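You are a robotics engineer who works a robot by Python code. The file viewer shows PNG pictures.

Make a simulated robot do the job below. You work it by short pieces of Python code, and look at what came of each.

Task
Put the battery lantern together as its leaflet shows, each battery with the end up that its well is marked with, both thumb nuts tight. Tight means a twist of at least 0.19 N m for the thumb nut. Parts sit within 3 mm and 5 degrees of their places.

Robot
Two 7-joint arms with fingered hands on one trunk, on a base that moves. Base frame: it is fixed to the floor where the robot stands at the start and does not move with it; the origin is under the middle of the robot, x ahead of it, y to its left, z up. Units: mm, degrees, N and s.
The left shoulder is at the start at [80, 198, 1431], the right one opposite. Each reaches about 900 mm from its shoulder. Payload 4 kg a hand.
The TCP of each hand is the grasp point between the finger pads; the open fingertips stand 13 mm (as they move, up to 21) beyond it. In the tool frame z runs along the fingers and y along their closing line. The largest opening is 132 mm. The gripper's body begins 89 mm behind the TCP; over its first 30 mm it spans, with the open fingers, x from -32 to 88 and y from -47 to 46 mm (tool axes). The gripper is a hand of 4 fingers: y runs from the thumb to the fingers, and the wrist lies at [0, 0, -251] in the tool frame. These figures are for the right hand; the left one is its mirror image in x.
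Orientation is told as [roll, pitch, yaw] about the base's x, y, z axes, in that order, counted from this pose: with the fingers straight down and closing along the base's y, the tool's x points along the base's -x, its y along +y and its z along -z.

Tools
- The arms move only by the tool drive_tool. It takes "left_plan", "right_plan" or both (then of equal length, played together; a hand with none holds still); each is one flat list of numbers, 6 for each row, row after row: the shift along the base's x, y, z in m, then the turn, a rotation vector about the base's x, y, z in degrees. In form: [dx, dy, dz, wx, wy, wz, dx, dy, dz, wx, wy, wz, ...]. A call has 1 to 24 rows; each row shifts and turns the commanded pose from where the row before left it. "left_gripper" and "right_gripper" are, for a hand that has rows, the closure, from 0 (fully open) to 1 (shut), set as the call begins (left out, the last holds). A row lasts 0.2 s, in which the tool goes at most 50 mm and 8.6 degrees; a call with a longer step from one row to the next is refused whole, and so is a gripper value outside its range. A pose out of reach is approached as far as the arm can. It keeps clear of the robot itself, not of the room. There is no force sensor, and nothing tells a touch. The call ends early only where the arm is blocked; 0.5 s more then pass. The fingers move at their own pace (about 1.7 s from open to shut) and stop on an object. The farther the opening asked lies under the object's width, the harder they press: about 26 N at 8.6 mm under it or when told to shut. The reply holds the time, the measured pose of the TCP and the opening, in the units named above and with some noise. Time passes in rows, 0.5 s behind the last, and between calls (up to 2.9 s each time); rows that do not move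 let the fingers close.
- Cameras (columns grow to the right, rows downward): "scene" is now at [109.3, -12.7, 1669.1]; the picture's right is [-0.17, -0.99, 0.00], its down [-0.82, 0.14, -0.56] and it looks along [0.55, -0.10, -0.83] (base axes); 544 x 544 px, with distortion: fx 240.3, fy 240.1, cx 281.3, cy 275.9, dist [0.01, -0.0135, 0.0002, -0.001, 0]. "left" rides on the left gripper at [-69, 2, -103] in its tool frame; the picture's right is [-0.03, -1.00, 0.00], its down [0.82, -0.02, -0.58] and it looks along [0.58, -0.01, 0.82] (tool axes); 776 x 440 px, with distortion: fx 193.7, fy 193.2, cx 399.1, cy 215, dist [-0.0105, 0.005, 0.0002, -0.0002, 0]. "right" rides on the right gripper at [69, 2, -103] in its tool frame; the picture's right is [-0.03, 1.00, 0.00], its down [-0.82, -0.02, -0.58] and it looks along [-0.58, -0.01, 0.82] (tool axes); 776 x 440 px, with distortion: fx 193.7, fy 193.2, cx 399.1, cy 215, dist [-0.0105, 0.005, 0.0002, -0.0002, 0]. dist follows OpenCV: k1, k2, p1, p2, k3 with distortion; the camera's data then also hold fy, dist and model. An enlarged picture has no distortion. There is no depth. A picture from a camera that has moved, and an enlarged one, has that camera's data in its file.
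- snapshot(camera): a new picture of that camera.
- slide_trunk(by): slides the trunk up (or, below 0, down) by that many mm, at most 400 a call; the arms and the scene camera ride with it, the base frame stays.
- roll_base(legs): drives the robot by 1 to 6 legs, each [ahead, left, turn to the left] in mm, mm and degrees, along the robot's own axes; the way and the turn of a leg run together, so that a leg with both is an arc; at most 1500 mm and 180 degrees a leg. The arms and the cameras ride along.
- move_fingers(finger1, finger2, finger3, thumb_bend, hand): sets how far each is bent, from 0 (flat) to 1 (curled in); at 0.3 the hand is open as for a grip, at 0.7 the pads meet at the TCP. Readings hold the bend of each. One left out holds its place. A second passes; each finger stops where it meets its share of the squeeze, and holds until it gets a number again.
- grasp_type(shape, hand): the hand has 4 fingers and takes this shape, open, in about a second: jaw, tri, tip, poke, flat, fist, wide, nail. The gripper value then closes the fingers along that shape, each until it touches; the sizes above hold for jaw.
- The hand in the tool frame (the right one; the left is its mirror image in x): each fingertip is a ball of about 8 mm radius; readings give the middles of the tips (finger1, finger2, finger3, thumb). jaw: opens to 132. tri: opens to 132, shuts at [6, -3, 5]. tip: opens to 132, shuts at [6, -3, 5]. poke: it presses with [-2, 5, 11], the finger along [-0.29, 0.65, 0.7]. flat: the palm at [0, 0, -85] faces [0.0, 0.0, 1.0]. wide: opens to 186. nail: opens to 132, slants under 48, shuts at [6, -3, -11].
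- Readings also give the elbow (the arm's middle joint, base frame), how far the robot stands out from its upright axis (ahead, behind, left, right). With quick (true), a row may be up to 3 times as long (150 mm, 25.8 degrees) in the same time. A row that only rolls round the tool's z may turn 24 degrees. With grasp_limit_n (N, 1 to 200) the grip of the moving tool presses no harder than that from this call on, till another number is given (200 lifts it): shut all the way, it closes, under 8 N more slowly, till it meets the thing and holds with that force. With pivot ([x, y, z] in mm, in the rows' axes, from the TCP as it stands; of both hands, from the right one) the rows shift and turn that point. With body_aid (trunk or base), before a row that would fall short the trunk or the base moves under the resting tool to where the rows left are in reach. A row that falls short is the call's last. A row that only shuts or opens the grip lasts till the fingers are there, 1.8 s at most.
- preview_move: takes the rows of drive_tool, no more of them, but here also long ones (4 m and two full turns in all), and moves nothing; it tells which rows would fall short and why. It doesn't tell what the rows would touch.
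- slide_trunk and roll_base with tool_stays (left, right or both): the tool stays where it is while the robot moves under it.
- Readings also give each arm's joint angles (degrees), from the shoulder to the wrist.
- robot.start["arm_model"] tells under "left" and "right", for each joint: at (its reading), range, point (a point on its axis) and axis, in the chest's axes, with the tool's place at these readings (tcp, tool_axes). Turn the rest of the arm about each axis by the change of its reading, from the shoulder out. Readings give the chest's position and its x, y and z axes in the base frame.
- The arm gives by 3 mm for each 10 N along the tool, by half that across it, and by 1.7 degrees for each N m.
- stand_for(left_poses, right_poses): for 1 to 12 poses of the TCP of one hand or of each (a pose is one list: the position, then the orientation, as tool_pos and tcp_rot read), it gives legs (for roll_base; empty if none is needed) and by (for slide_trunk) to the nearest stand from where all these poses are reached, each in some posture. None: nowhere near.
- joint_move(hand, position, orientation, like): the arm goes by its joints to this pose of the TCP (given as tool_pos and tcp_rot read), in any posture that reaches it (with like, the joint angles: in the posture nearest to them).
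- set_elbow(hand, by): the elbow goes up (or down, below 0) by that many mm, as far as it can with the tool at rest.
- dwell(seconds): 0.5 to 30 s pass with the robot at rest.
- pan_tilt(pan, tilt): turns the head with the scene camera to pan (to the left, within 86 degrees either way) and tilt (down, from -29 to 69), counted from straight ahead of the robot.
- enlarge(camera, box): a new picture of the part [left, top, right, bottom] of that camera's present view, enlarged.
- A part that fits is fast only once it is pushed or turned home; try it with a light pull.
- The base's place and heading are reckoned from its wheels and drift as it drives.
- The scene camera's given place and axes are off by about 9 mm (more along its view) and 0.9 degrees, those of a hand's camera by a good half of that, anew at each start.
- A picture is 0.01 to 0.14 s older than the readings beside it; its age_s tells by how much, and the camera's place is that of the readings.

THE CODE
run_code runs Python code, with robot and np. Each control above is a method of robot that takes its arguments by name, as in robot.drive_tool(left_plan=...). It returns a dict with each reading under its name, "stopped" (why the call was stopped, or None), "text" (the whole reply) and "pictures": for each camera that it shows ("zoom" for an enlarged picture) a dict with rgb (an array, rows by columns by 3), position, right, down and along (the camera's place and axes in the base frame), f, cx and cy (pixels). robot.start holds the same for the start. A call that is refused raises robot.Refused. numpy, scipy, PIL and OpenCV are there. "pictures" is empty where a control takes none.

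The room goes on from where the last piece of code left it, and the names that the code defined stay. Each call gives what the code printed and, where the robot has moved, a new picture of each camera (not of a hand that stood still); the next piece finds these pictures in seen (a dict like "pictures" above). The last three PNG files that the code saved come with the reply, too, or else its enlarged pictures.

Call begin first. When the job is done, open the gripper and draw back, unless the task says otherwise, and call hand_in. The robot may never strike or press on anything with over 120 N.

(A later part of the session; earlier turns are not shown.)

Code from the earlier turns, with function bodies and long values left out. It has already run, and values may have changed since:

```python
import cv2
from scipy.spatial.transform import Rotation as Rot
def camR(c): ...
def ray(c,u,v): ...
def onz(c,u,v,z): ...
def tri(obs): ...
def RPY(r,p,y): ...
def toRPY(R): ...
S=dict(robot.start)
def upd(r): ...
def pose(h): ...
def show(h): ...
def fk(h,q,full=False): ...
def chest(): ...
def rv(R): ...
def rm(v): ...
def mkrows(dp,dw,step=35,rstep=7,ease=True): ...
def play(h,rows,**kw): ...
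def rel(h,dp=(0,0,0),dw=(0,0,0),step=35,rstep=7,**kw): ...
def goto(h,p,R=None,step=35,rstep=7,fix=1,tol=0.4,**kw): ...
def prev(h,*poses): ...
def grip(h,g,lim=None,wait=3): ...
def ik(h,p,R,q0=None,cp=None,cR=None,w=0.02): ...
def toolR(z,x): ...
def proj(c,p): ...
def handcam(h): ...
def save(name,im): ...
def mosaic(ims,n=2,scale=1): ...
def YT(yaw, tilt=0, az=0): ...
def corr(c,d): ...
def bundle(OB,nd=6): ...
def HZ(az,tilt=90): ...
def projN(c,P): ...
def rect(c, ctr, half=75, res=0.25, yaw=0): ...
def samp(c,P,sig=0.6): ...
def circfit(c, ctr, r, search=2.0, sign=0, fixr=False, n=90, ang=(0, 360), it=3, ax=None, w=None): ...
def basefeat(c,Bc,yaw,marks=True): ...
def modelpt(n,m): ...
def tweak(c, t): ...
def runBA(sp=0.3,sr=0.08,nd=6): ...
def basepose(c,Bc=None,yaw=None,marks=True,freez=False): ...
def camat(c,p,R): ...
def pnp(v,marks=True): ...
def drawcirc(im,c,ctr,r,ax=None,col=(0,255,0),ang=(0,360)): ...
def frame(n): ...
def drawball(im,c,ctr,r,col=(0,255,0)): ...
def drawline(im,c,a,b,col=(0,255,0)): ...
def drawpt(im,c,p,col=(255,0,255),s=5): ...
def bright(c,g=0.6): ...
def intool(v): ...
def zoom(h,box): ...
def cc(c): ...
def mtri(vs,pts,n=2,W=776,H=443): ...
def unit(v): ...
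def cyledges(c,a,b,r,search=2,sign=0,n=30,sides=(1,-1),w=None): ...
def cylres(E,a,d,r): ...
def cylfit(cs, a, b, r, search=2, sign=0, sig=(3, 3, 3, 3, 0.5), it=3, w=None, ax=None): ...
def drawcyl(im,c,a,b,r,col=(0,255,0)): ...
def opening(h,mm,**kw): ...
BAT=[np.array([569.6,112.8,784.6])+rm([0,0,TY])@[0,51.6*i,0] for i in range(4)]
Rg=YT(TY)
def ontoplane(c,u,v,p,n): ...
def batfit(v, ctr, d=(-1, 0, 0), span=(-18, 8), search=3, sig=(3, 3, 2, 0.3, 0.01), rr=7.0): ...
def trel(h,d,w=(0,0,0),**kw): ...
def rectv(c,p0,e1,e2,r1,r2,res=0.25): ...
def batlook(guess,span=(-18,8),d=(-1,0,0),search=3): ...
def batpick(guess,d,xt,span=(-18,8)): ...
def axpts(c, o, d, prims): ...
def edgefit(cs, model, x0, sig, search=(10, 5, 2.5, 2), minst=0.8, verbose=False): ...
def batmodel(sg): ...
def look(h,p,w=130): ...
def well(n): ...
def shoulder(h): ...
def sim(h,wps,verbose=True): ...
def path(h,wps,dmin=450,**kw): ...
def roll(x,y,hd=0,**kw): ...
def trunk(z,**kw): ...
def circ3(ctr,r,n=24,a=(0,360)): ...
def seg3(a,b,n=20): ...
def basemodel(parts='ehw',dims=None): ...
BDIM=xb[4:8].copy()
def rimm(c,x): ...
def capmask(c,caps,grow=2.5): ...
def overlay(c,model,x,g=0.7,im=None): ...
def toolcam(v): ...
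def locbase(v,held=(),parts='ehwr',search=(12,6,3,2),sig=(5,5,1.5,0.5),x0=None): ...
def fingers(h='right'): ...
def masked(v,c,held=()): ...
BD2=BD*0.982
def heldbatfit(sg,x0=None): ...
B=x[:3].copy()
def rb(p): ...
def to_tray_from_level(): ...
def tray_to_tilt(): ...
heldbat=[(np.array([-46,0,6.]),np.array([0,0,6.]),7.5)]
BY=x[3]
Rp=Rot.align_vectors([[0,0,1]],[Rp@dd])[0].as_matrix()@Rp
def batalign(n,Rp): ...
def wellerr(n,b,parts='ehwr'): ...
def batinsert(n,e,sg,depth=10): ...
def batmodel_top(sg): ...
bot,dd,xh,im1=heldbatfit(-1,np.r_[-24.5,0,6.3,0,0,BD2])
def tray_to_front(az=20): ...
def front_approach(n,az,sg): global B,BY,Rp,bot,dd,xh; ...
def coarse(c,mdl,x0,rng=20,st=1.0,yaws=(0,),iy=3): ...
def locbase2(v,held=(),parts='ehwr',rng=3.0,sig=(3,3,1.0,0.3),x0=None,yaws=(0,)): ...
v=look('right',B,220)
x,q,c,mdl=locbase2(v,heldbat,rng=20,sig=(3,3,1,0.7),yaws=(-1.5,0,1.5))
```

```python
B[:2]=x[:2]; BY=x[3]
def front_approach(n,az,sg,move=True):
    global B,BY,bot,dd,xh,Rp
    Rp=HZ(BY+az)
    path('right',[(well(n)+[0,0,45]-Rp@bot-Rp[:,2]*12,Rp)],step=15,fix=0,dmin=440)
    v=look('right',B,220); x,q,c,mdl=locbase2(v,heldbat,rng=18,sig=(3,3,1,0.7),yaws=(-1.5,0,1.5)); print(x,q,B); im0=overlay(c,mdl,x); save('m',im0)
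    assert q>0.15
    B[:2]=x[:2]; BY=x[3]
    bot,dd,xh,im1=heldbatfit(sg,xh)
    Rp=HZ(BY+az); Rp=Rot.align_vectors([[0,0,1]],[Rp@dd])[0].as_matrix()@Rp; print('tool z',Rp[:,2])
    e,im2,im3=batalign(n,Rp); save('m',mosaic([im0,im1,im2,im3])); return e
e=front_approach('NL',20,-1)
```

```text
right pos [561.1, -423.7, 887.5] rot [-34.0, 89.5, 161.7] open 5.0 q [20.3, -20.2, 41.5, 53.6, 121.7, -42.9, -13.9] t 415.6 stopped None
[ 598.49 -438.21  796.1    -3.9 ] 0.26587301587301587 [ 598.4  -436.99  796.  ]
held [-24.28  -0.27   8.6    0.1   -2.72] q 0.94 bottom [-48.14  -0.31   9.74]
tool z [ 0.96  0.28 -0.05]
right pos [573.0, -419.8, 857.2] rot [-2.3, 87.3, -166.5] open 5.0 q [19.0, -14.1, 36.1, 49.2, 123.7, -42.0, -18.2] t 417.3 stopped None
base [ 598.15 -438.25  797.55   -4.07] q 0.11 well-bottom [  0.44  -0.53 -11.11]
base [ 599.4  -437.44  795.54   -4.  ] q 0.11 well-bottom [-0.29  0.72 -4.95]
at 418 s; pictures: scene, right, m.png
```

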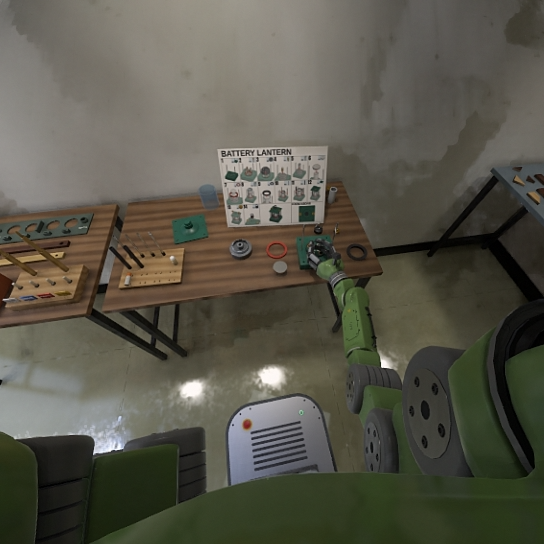

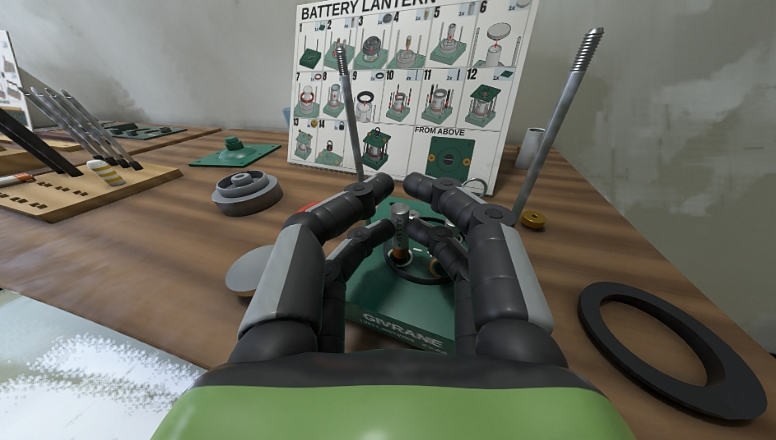

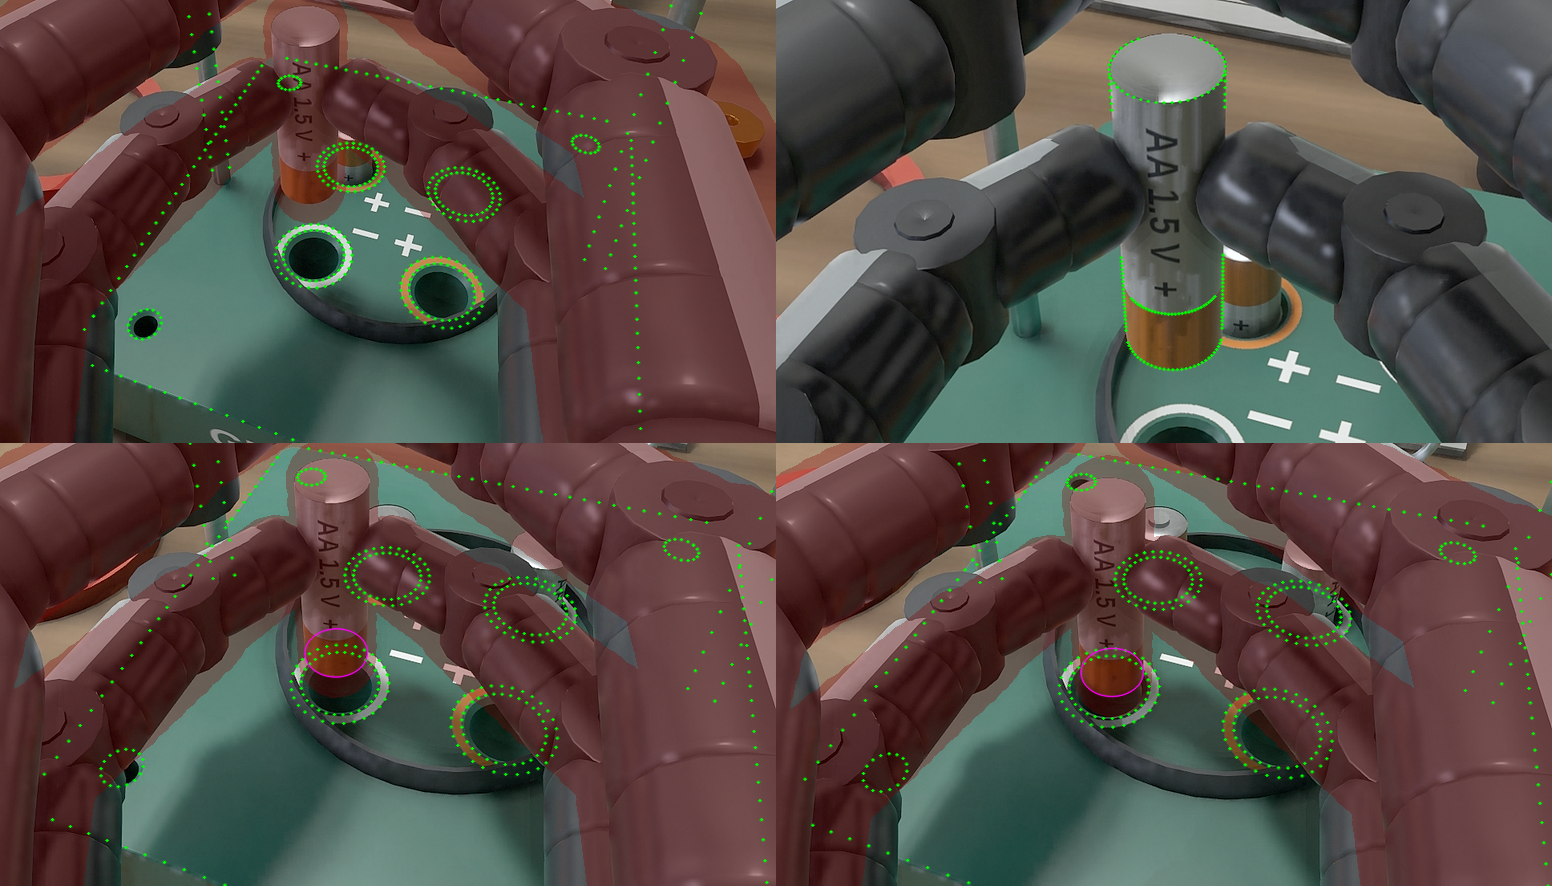

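```python
def batdown(e,sg,steps=(3.5,3.5,3.0)):
    global xh
    ims=[]; xp=xh
    rel('right',[e[0],e[1],e[2]+1.5],step=2.5); first=1.5
    for s in steps:
        rel('right',[0,0,-s-first],step=2); first=0
        p,R=pose('right'); v=look('right',p+R@[-26,0,6],130); c=intool(v)
        xn,q=edgefit([c],batmodel_top(sg),xp,[3,2,1,5,5,0,0,0],search=(14,8,4,2.5,2)); print(xn[:5],q); ims.append(overlay(c,batmodel_top(sg),xn))
        save('m',mosaic(ims))
        if xn[0]-xp[0]>1.6: raise Exception('slipped')
        lean=R@unit([1,np.radians(xn[3]),np.radians(xn[4])]); print('lean',lean*57.3); xp=xn
        if np.linalg.norm(lean[:2])>0.03: rel('right',[-lean[0]*22,-lean[1]*22,0])
    opening('right',19)
    v=look('right',p+R@[-40,0,6],130); save('m',mosaic(ims+[bright(v)]))
batdown(e,-1)
```

```text
[-24.6   -0.11   8.6   -0.4   -0.55] 0.8307692307692308
lean [ 1.79  0.84 57.27]
[-24.21  -0.19   8.52  -0.33  -2.36] 0.9076923076923077
lean [ 0.06  0.32 57.3 ]
[-23.5    0.27   6.27  -1.43   0.18] 0.5307692307692308
lean [ 2.32  2.03 57.22]
open 17.5 tips [[18.2, 16.4, 4.8], [-17.9, 10.3, 3.5], [-17.8, -11.2, 3.3], [17.9, -17.1, 5.1]] [0.64, 0.69, 0.69, 0.65]
at 425 s; pictures: scene, right, m.png
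```

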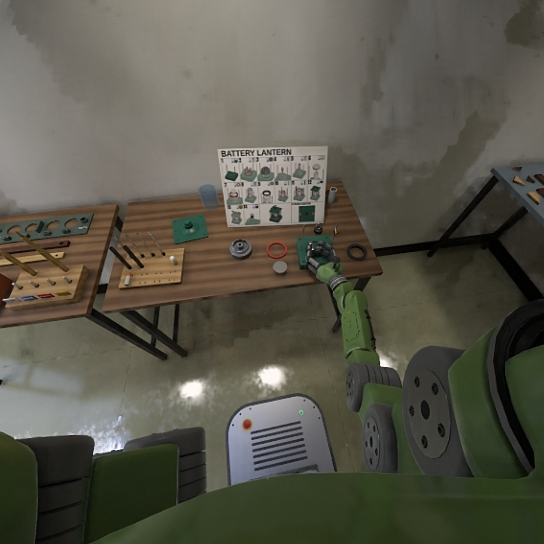

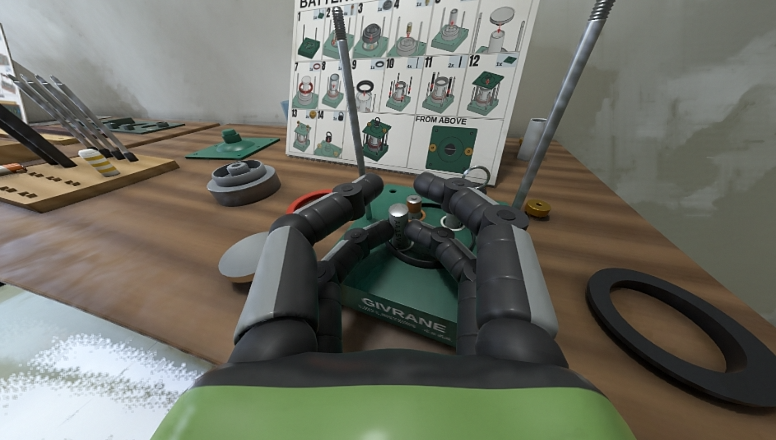

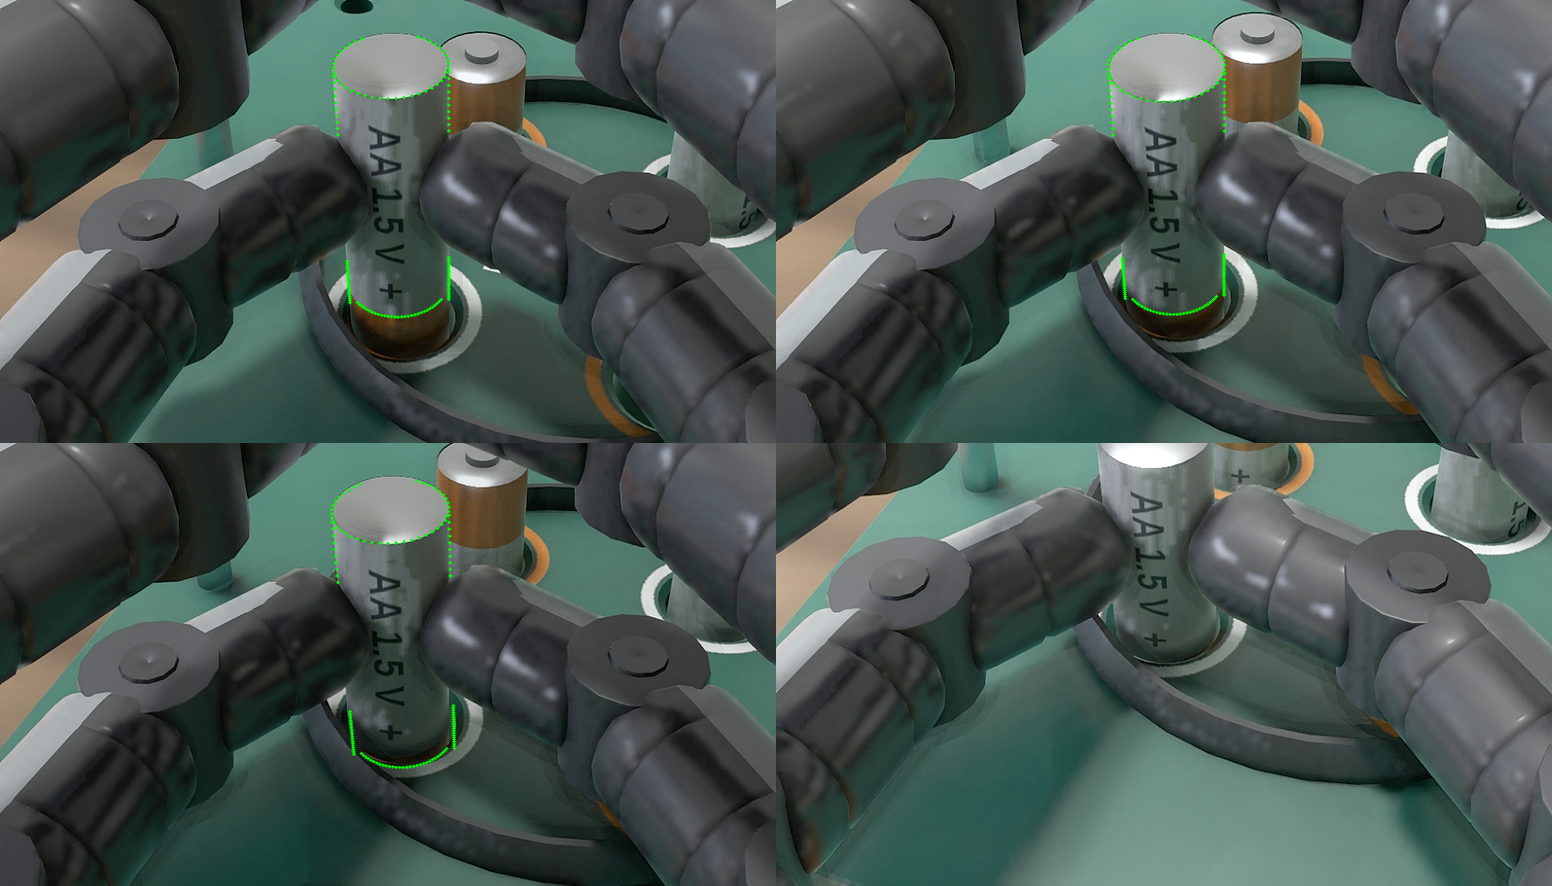

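```python
opening('right',30)
p,R=pose('right'); v=look('right',p+R@[-35,0,6],150); save('m',bright(v))
```

```text
open 28.8 tips [[18.2, 22.5, 4.7], [-17.3, 23.0, 4.8], [-17.5, -21.8, 5.2], [17.1, -23.0, 5.1]] [0.61, 0.61, 0.61, 0.62]
at 426 s; pictures: scene, right, m.png
```

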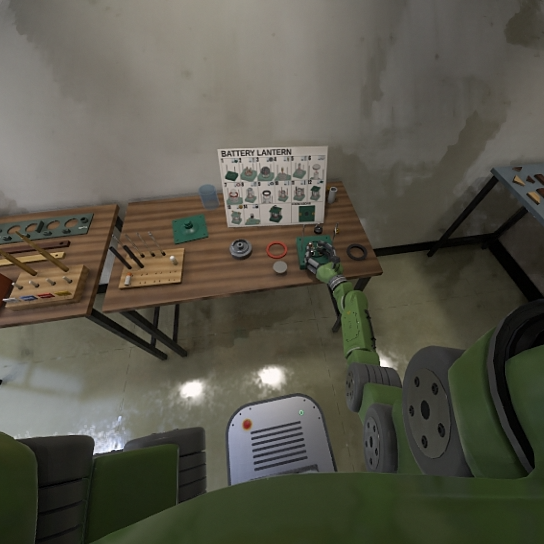

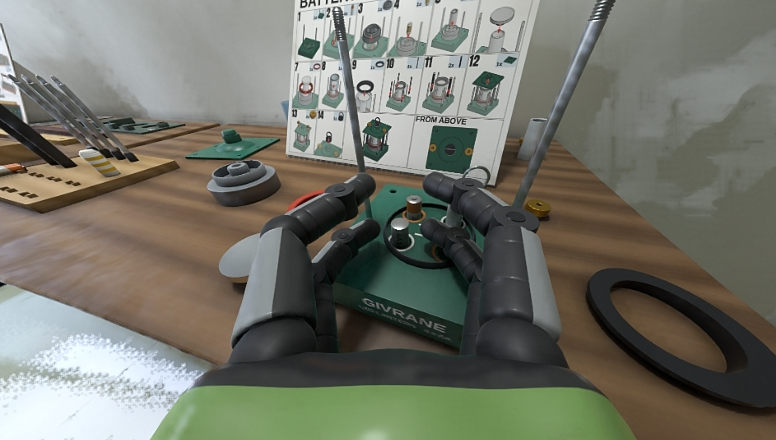

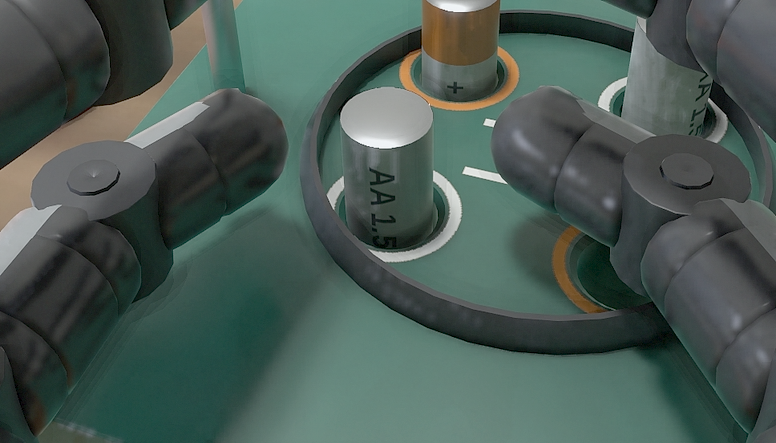

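```python
rel('right',[0,0,45],step=10)
p,R=pose('right'); path('right',[(p-unit(R[:,2]*[1,1,0])*70,HZ(16))],step=20,fix=0,dmin=440)
to_tray_from_level()
opening('right',24,lim=5)
trunk(1280)
path('right',[([515,200,870],Rg),([520,266,860],Rg),(BAT[3]-Rg@[-18,0,40],Rg)],step=25,fix=0)
ctr,d,v=batlook([-18,0,41],search=7); save('b',bright(v,0.8))
```

```text
right pos [504.3, -439.2, 880.6] rot [-11.6, 89.8, -175.5] open 29.2 q [27.6, -28.3, 41.8, 59.5, 121.6, -52.0, -10.7] t 429.7 stopped None
robot [-21.4, 194.0, 1.8] [-17.5, 195.5, 1308.0] None
right pos [563.5, 3.0, 901.6] rot [-0.3, 8.2, -170.0] open 29.2 q [2.4, -6.7, 86.5, 18.8, 37.4, -110.2, 115.0] t 438.7 stopped None
right pos [542.1, -0.6, 900.7] rot [-0.1, -0.1, -2.3] open 29.2 q [1.8, -0.2, 68.5, 38.2, 50.5, -135.2, -37.3] t 445.2 stopped None
open 24.3 tips [[17.9, 20.3, 4.3], [-18.1, 19.8, 5.1], [-18.2, -18.4, 5.4], [18.4, -19.6, 5.1]] [0.63, 0.63, 0.63, 0.63]
chest [-16.5, 194.4, 1282.3] None
right pos [555.2, 267.1, 824.9] rot [0.2, 0.2, -2.2] open 24.3 q [-26.8, 28.1, 40.7, 23.0, 36.8, -111.9, -22.6] t 453.1 stopped None
bat ctr [-20.55   5.68  42.39] dir [-57.3   0.5   0. ] e 0.001 tcp [555.2 267.1 824.9]
at 453 s; pictures: scene, right, left, b.png
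```

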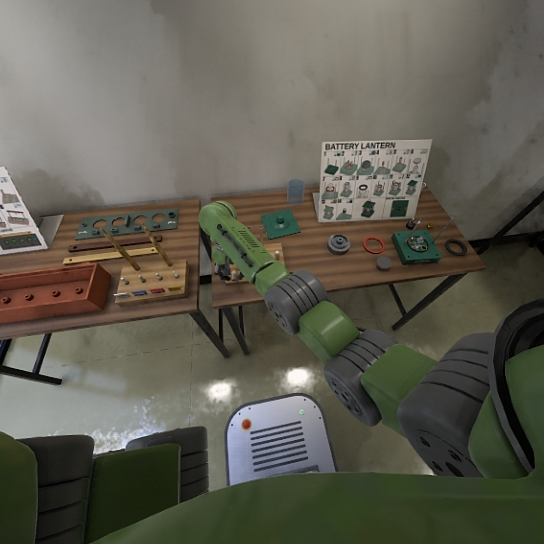

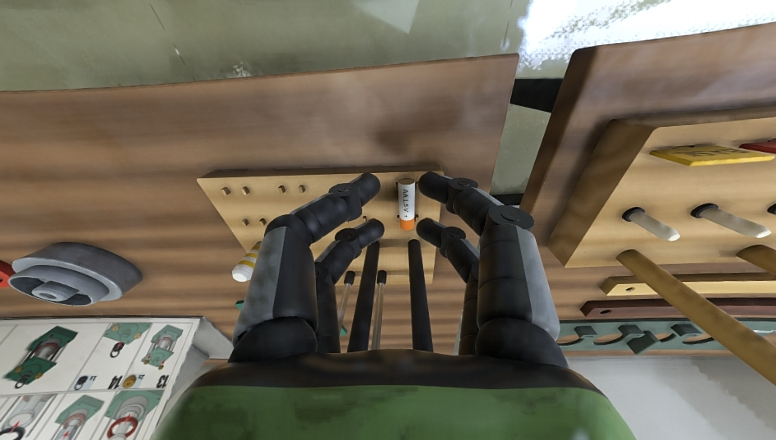

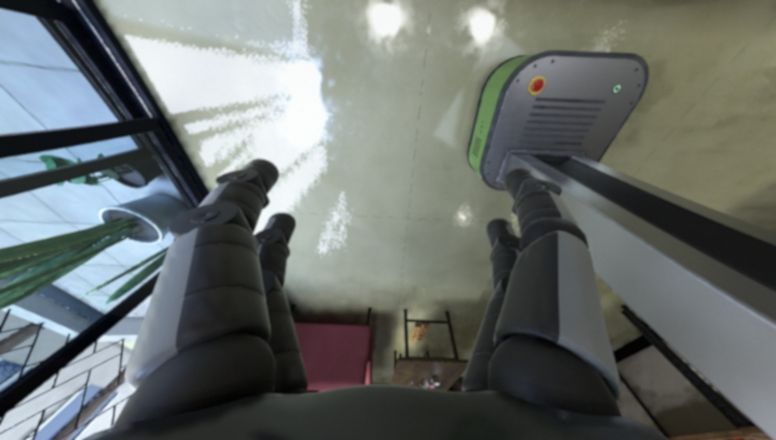

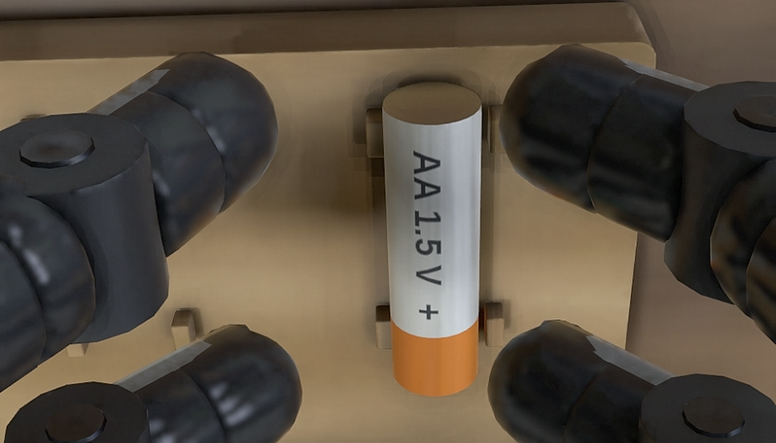

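```python
def batpick(guess,d,xt,span=(-18,8)):
    ctr,dd,v=batlook(guess,d=d,search=4,span=span)
    assert np.linalg.norm(ctr-guess)<8
    trel('right',[ctr[0]-xt,ctr[1],0],step=10); trel('right',[0,0,ctr[2]-15],step=10)
    ctr,dd,v=batlook([xt,0,15],d=d,span=span); assert np.linalg.norm(ctr-[xt,0,15])<4
    trel('right',[ctr[0]-xt,ctr[1],ctr[2]-9],step=4)
    ctr,dd,v=batlook([xt,0,9],d=d,span=span); assert np.linalg.norm(ctr-[xt,0,9])<3
    trel('right',[0,ctr[1]*0.7,ctr[2]-5.0],step=2)
    ctr,dd,v=batlook([xt,0,6],d=d,span=span)
    opening('right',5,lim=5)
    rel('right',[0,0,8],step=4); rel('right',[0,0,24],step=8); print(S['right_opening'],S['right_fingertips'])
    p,R=pose('right'); return look('right',p+R@[xt,0,5],130)
v=batpick(np.array([-20.5,5.7,42.]),(-1,0,0),-19)
bot,dd,xh,im1=heldbatfit(-1,np.r_[-18,0,6.3,0,0,BD2]); save('m',im1)
assert abs(xh[2]-6)<3
path('right',[([535,268,860],Rg),([535,100,860],Rg),([560,-10,850],YT(0)),([560,-10,785],YT(0))],step=25,fix=1)
rel('right',[0,0,773.6-pose('right')[0][2]],step=4); show('right')
opening('right',24)
ctr,d,v=batlook([-19,0,7])
```

```text
bat ctr [-20.7    5.69  42.58] dir [-57.3   0.5  -0. ] e 0.000 tcp [555.2 267.1 824.9]
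bat ctr [-18.15  -0.92  13.87] dir [-57.3   0.5  -0. ] e 0.001 tcp [556.8 272.7 796.2]
bat ctr [-19.3    0.13   9.71] dir [-57.3   0.5   0. ] e 0.000 tcp [556.1 272.1 793. ]
bat ctr [-17.55  -0.36   6.79] dir [-57.3   0.5  -0. ] e 0.003 tcp [558.5 273.8 789.9]
open 10.8 tips [[18.1, 6.4, 2.5], [-18.4, 13.1, 4.4], [-17.9, -12.5, 4.2], [18.0, -9.6, 2.5]] [0.72, 0.68, 0.67, 0.67]
10.3 [[18.1, 6.4, 2.5], [-18.3, 13.4, 4.7], [-17.9, -12.5, 4.2], [18.0, -9.6, 2.5]]
held [-16.71  -0.21   5.08  -0.35  -0.05] q 0.86 bottom [-40.59  -0.07   5.1 ]
right pos [559.0, -8.9, 784.8] rot [0.0, -0.2, -0.1] open 10.3 q [2.9, 7.3, 50.8, 35.8, 38.1, -114.8, -52.8] t 471.8 stopped None
right pos [558.5, -10.1, 774.8] rot [0.1, -0.2, -0.1] open 10.3 q [3.0, 7.7, 49.2, 35.7, 37.1, -112.8, -53.9] t 473.2 stopped None
open 23.1 tips [[18.1, 19.6, 5.1], [-17.8, 20.4, 4.5], [-18.3, -20.0, 4.7], [18.3, -19.9, 5.5]] [0.63, 0.63, 0.63, 0.63]
bat ctr [-13.73   2.73 -12.45] dir [-57.2   3.5  -0.1] e 0.230 tcp [558.6 -10.1 775.2]
at 475 s; pictures: scene, right, m.png
```

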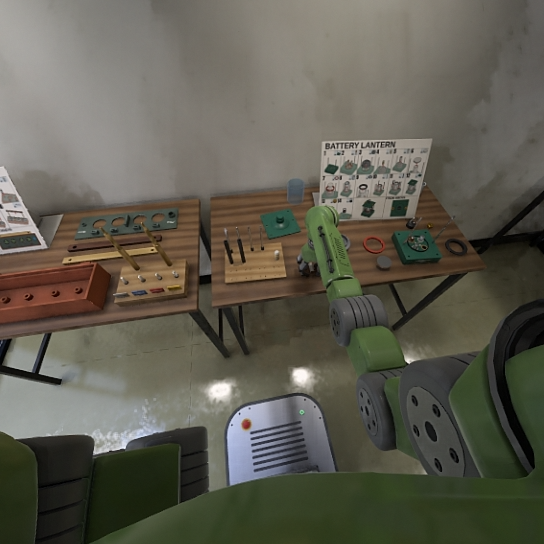

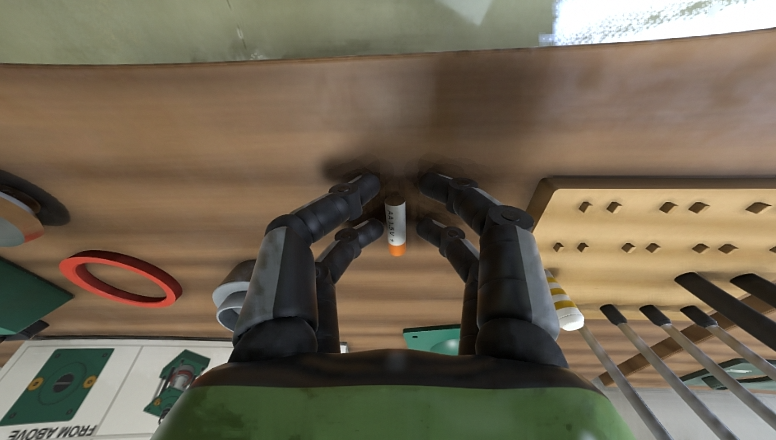

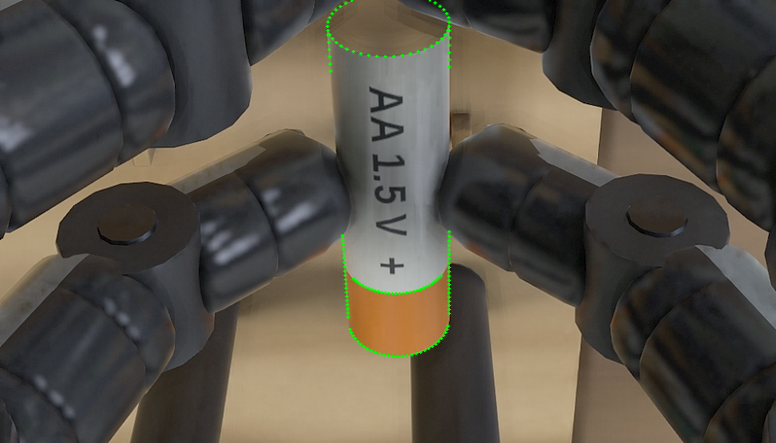

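```python
ctr,d,v=batlook([-18,-3,7],search=4)
upd(robot.dwell(seconds=2)); ctr2,d,v=batlook([-18,ctr[1],7],search=4)
upd(robot.dwell(seconds=2)); ctr3,d,v=batlook([-18,ctr2[1],7],search=4)
```

```text
bat ctr [-18.15  -3.19   7.16] dir [-57.3   0.4   0. ] e 0.001 tcp [558.6 -10.1 775.2]
bat ctr [-18.15  -3.18   7.1 ] dir [-57.3   0.4   0. ] e 0.001 tcp [558.6 -10.1 775.1]
bat ctr [-18.15  -3.18   7.12] dir [-57.3   0.4   0. ] e 0.000 tcp [558.6 -10.1 775.1]
at 479 s; pictures: scene, 639_zoom.png, 641_zoom.png, 643_zoom.png
```

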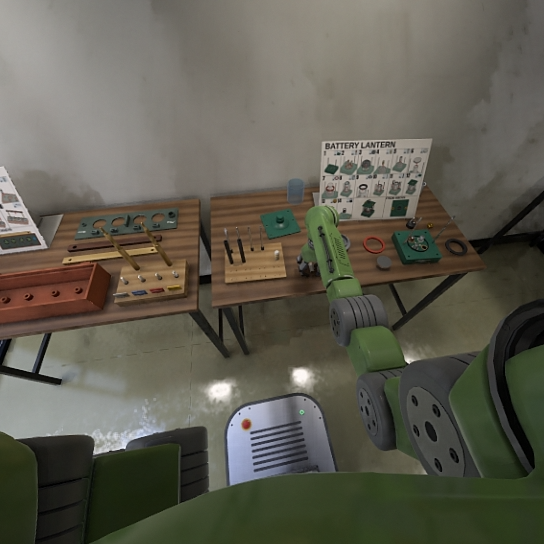

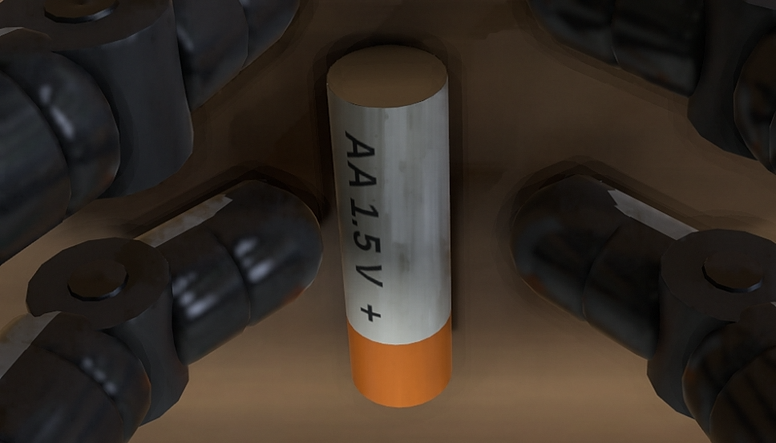

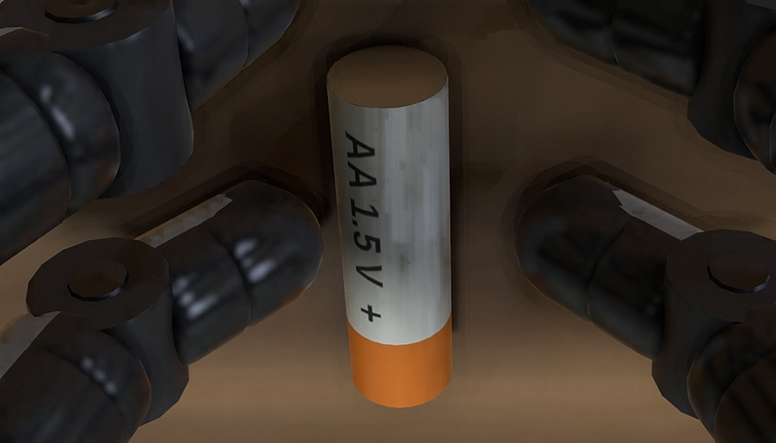

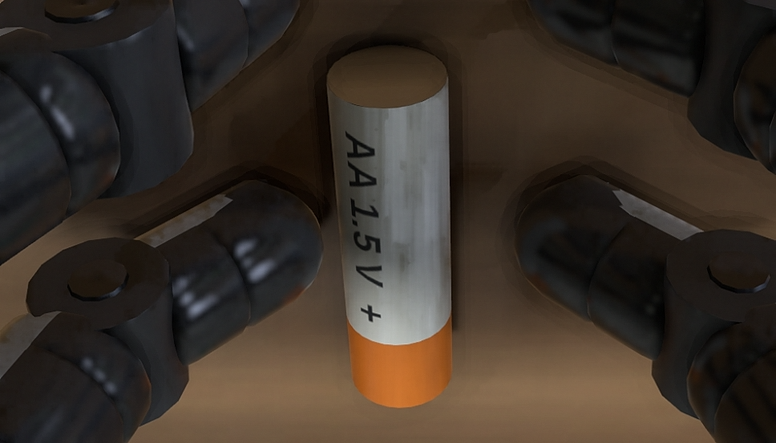

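```python
p,R=pose('right'); BW=p+R@ctr3; print(BW)
rel('right',[0,-1.5,45],step=12)
R1=YT(-180+0.4)
path('right',[([BW[0],BW[1],820],YT(-90)),(BW-R1@[-10,0,40],R1)],fix=0,rstep=8)
ctr,d,v=batlook([-10,0,40],d=(1,0,0),search=4,span=(-18,6))
v=batpick(ctr,(1,0,0),-29,span=(-18,6))
bot,dd,xh,im1=heldbatfit(1,np.r_[-28,0,6.3,0,0,BD2]); save('m',im1)
assert abs(bot[0]+52)<4 and abs(bot[2]-6)<4
path('right',[(rb([600,-195,900]),HZ(10,8))],fix=0)
trunk(1309)
path('right',[(rb([700,-185,990]),HZ(30,35)),(rb([680,-215,990]),HZ(30,60)),(rb([570,-255,895]),HZ(BY+25,90))],step=25,rstep=5,fix=0,dmin=445)
roll(-90,190); roll(-90,-230); show('right')
```

```text
[576.77 -13.3  768.04]
right pos [586.4, -13.7, 808.1] rot [0.2, 0.1, -179.6] open 23.4 q [3.2, 13.8, 63.7, 11.5, 34.3, -107.7, 122.6] t 487.0 stopped None
bat ctr [-7.95 -1.11 39.76] dir [57.3  0.3  0. ] e 0.000 tcp [586.4 -13.7 808.1]
bat ctr [-8.   -1.12 39.95] dir [57.3  0.3  0. ] e 0.000 tcp [586.4 -13.7 808.1]
bat ctr [-28.8    0.65  15.49] dir [57.3  0.5 -0. ] e 0.001 tcp [607.3 -13.1 782.7]
bat ctr [-29.8    0.5    8.33] dir [57.3  0.5 -0. ] e 0.000 tcp [607.2 -11.9 774.7]
bat ctr [-29.3    0.26   6.96] dir [57.3  0.5 -0. ] e 0.001 tcp [607.6 -12.5 774.6]
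open 8.5 tips [[17.9, 5.7, 2.8], [-17.7, 13.0, 5.3], [-17.6, -13.3, 4.4], [17.7, -8.0, 2.8]] [0.71, 0.67, 0.67, 0.68]
8.4 [[17.9, 5.7, 2.8], [-17.7, 13.0, 5.3], [-17.6, -13.3, 4.4], [17.7, -8.0, 2.8]]
held [-29.51  -0.66   6.52   0.47  -0.56] q 0.91 bottom [-53.38  -0.86   6.76]
right pos [585.7, -0.7, 897.7] rot [0.1, 8.2, -170.2] open 8.4 q [2.6, 1.6, 83.4, 18.3, 40.7, -117.0, 118.8] t 496.2 stopped None
chest [-15.9, 195.0, 1307.7] None
right pos [552.5, -60.9, 895.2] rot [2.0, 89.8, -156.9] open 8.2 q [32.7, -26.3, 41.4, 60.9, 117.5, -62.3, -0.7] t 503.9 stopped None
robot [-90.5, 187.6, 1.9] [-91.2, 189.8, 1307.8] None
robot [-97.6, -229.4, 1.8] [-93.2, -225.9, 1307.6] None
right pos [476.5, -481.9, 894.8] rot [24.7, 89.8, -134.4] open 8.2 q [32.7, -26.3, 41.4, 60.9, 117.4, -62.3, -0.6] t 508.4 stopped None
at 508 s; pictures: scene, right, left, m.png
```

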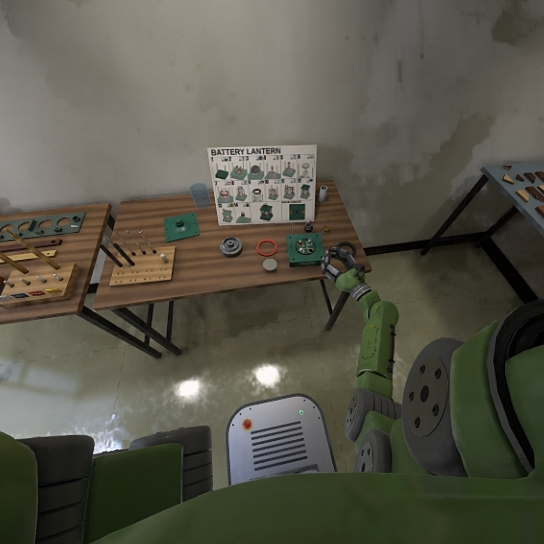

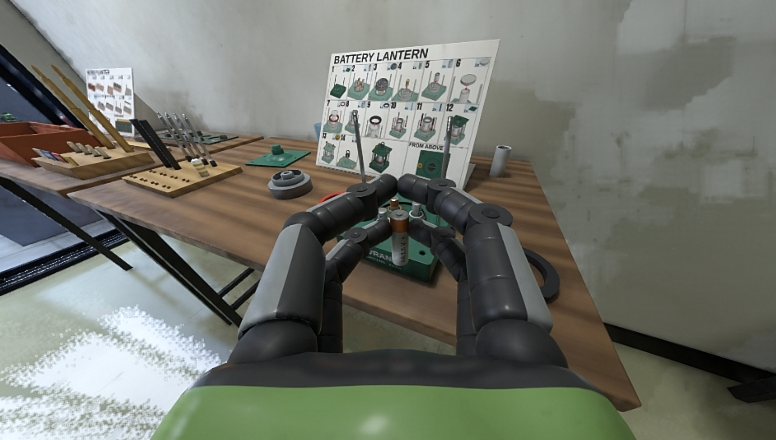

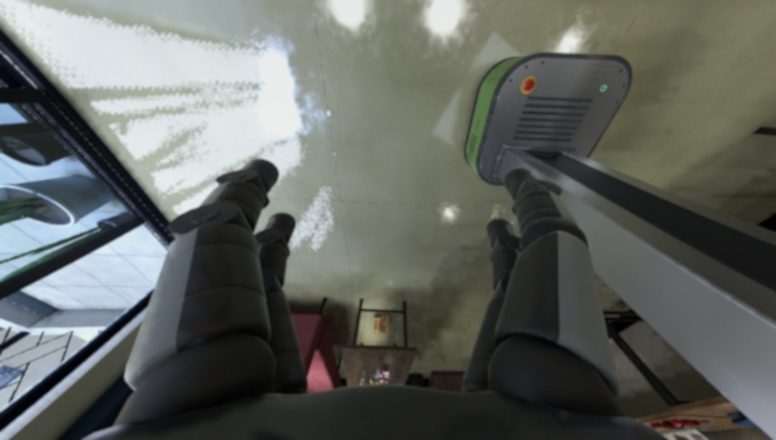

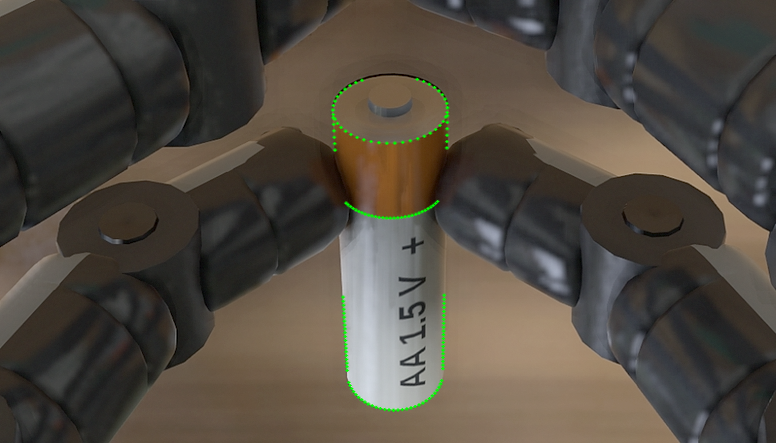

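```python
heldbat=[(np.array([-50,0,6.]),np.array([-6,0,6.]),7.5)]
e=front_approach('NR',27,1)
```

```text
right pos [562.5, -467.2, 894.9] rot [-173.6, 89.9, 29.7] open 8.2 q [24.5, -8.4, 34.6, 49.1, 118.8, -56.0, -5.3] t 510.8 stopped None
[ 598.07 -434.94  797.44   -3.84] 0.25992063492063494 [ 598.49 -438.21  796.  ]
held [-29.71  -0.7    6.61   0.47   0.67] q 0.86 bottom [-53.58  -0.9    6.33]
tool z [0.92 0.39 0.01]
right pos [572.0, -454.1, 861.8] rot [147.0, 89.0, -9.7] open 8.2 q [22.1, -0.7, 25.8, 43.6, 126.9, -56.2, -15.8] t 512.6 stopped None
base [ 596.53 -433.95  797.2    -3.64] q 0.11 well-bottom [ -2.06  -0.81 -11.11]
base [ 597.01 -433.57  798.2    -3.71] q 0.06 well-bottom [-0.1   0.77 -5.61]
at 514 s; pictures: scene, right, m.png
```

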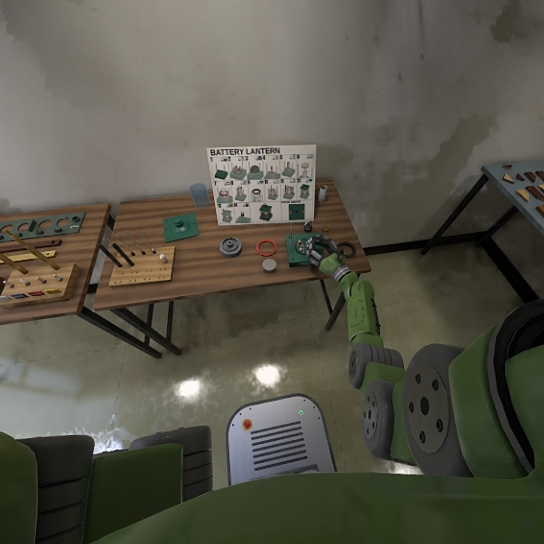

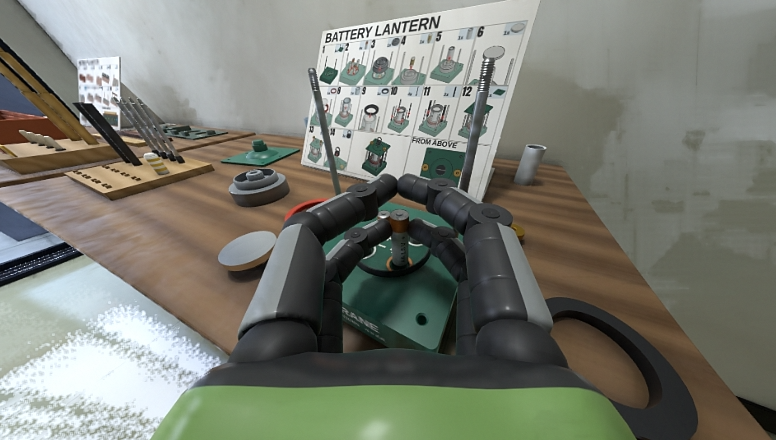

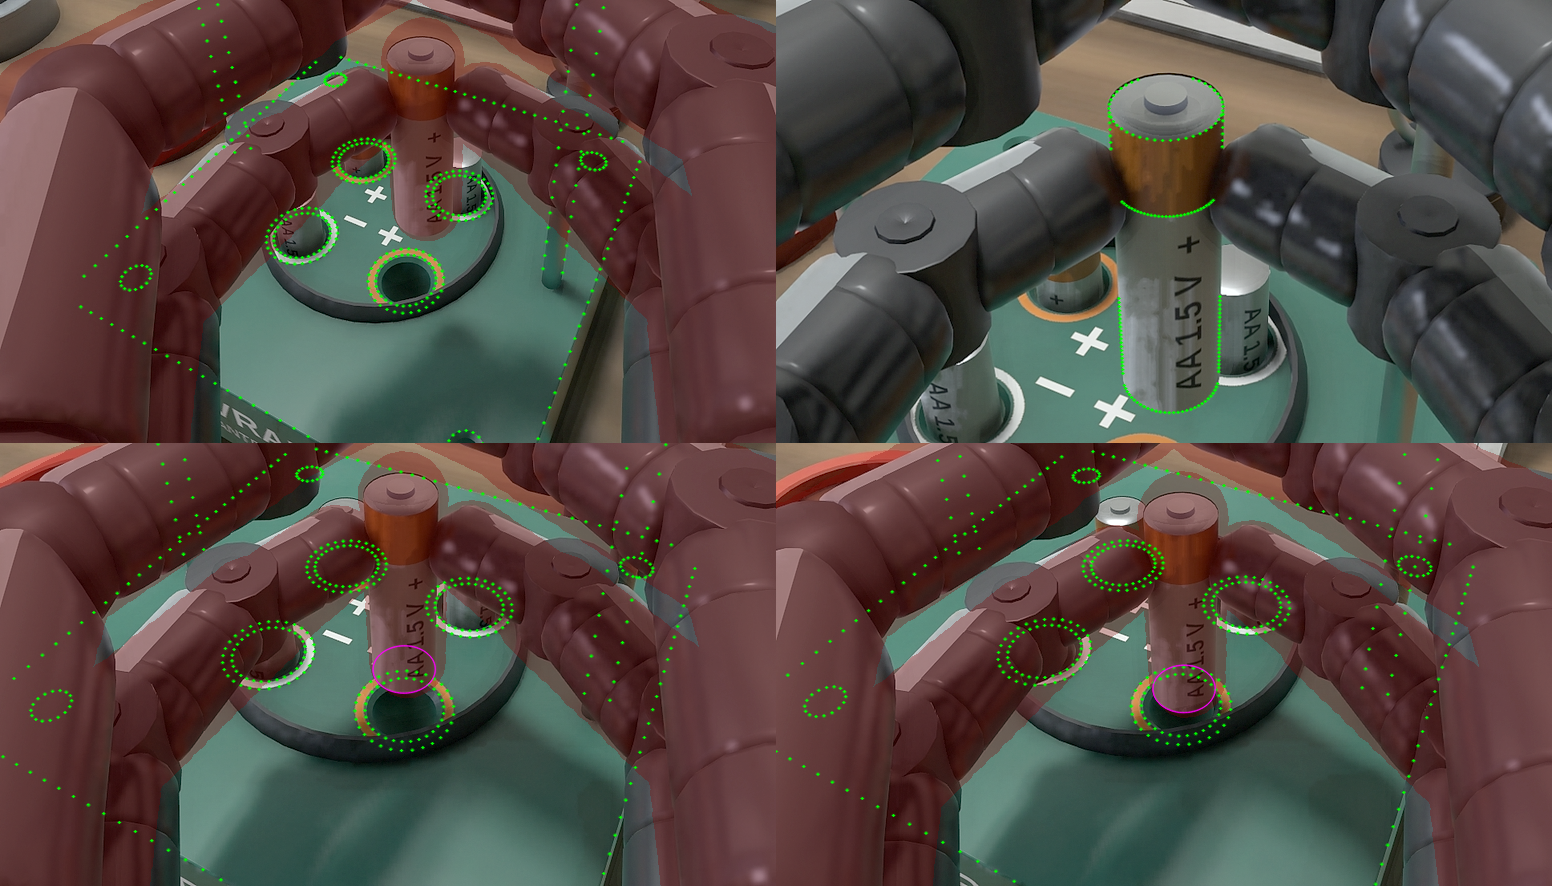

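```python
batdown(e*np.array([1,0.8,1]),1,steps=(3.5,3.5,4))
if S['right_fingertips'][1][1]<15: opening('right',25)
print(S['right_fingertips'])
```

```text
[-29.62  -0.69   6.4    0.48   0.97] 0.8769230769230769
lean [ 0.11  0.18 57.3 ]
[-29.34  -0.68   6.39   0.5   -0.3 ] 0.9384615384615385
lean [-1.07 -0.43 57.29]
[-29.7   -0.68   6.82   0.36  -0.25] 0.7846153846153846
lean [-0.96 -0.23 57.29]
open 17.3 tips [[17.7, 17.0, 5.1], [-17.9, 16.9, 5.0], [-18.6, -17.9, 5.9], [18.6, -18.3, 5.9]] [0.65, 0.65, 0.64, 0.65]
[[17.7, 17.0, 5.1], [-17.9, 16.9, 5.0], [-18.6, -17.9, 5.9], [18.6, -18.3, 5.9]]
at 518 s; pictures: scene, right, m.png
```

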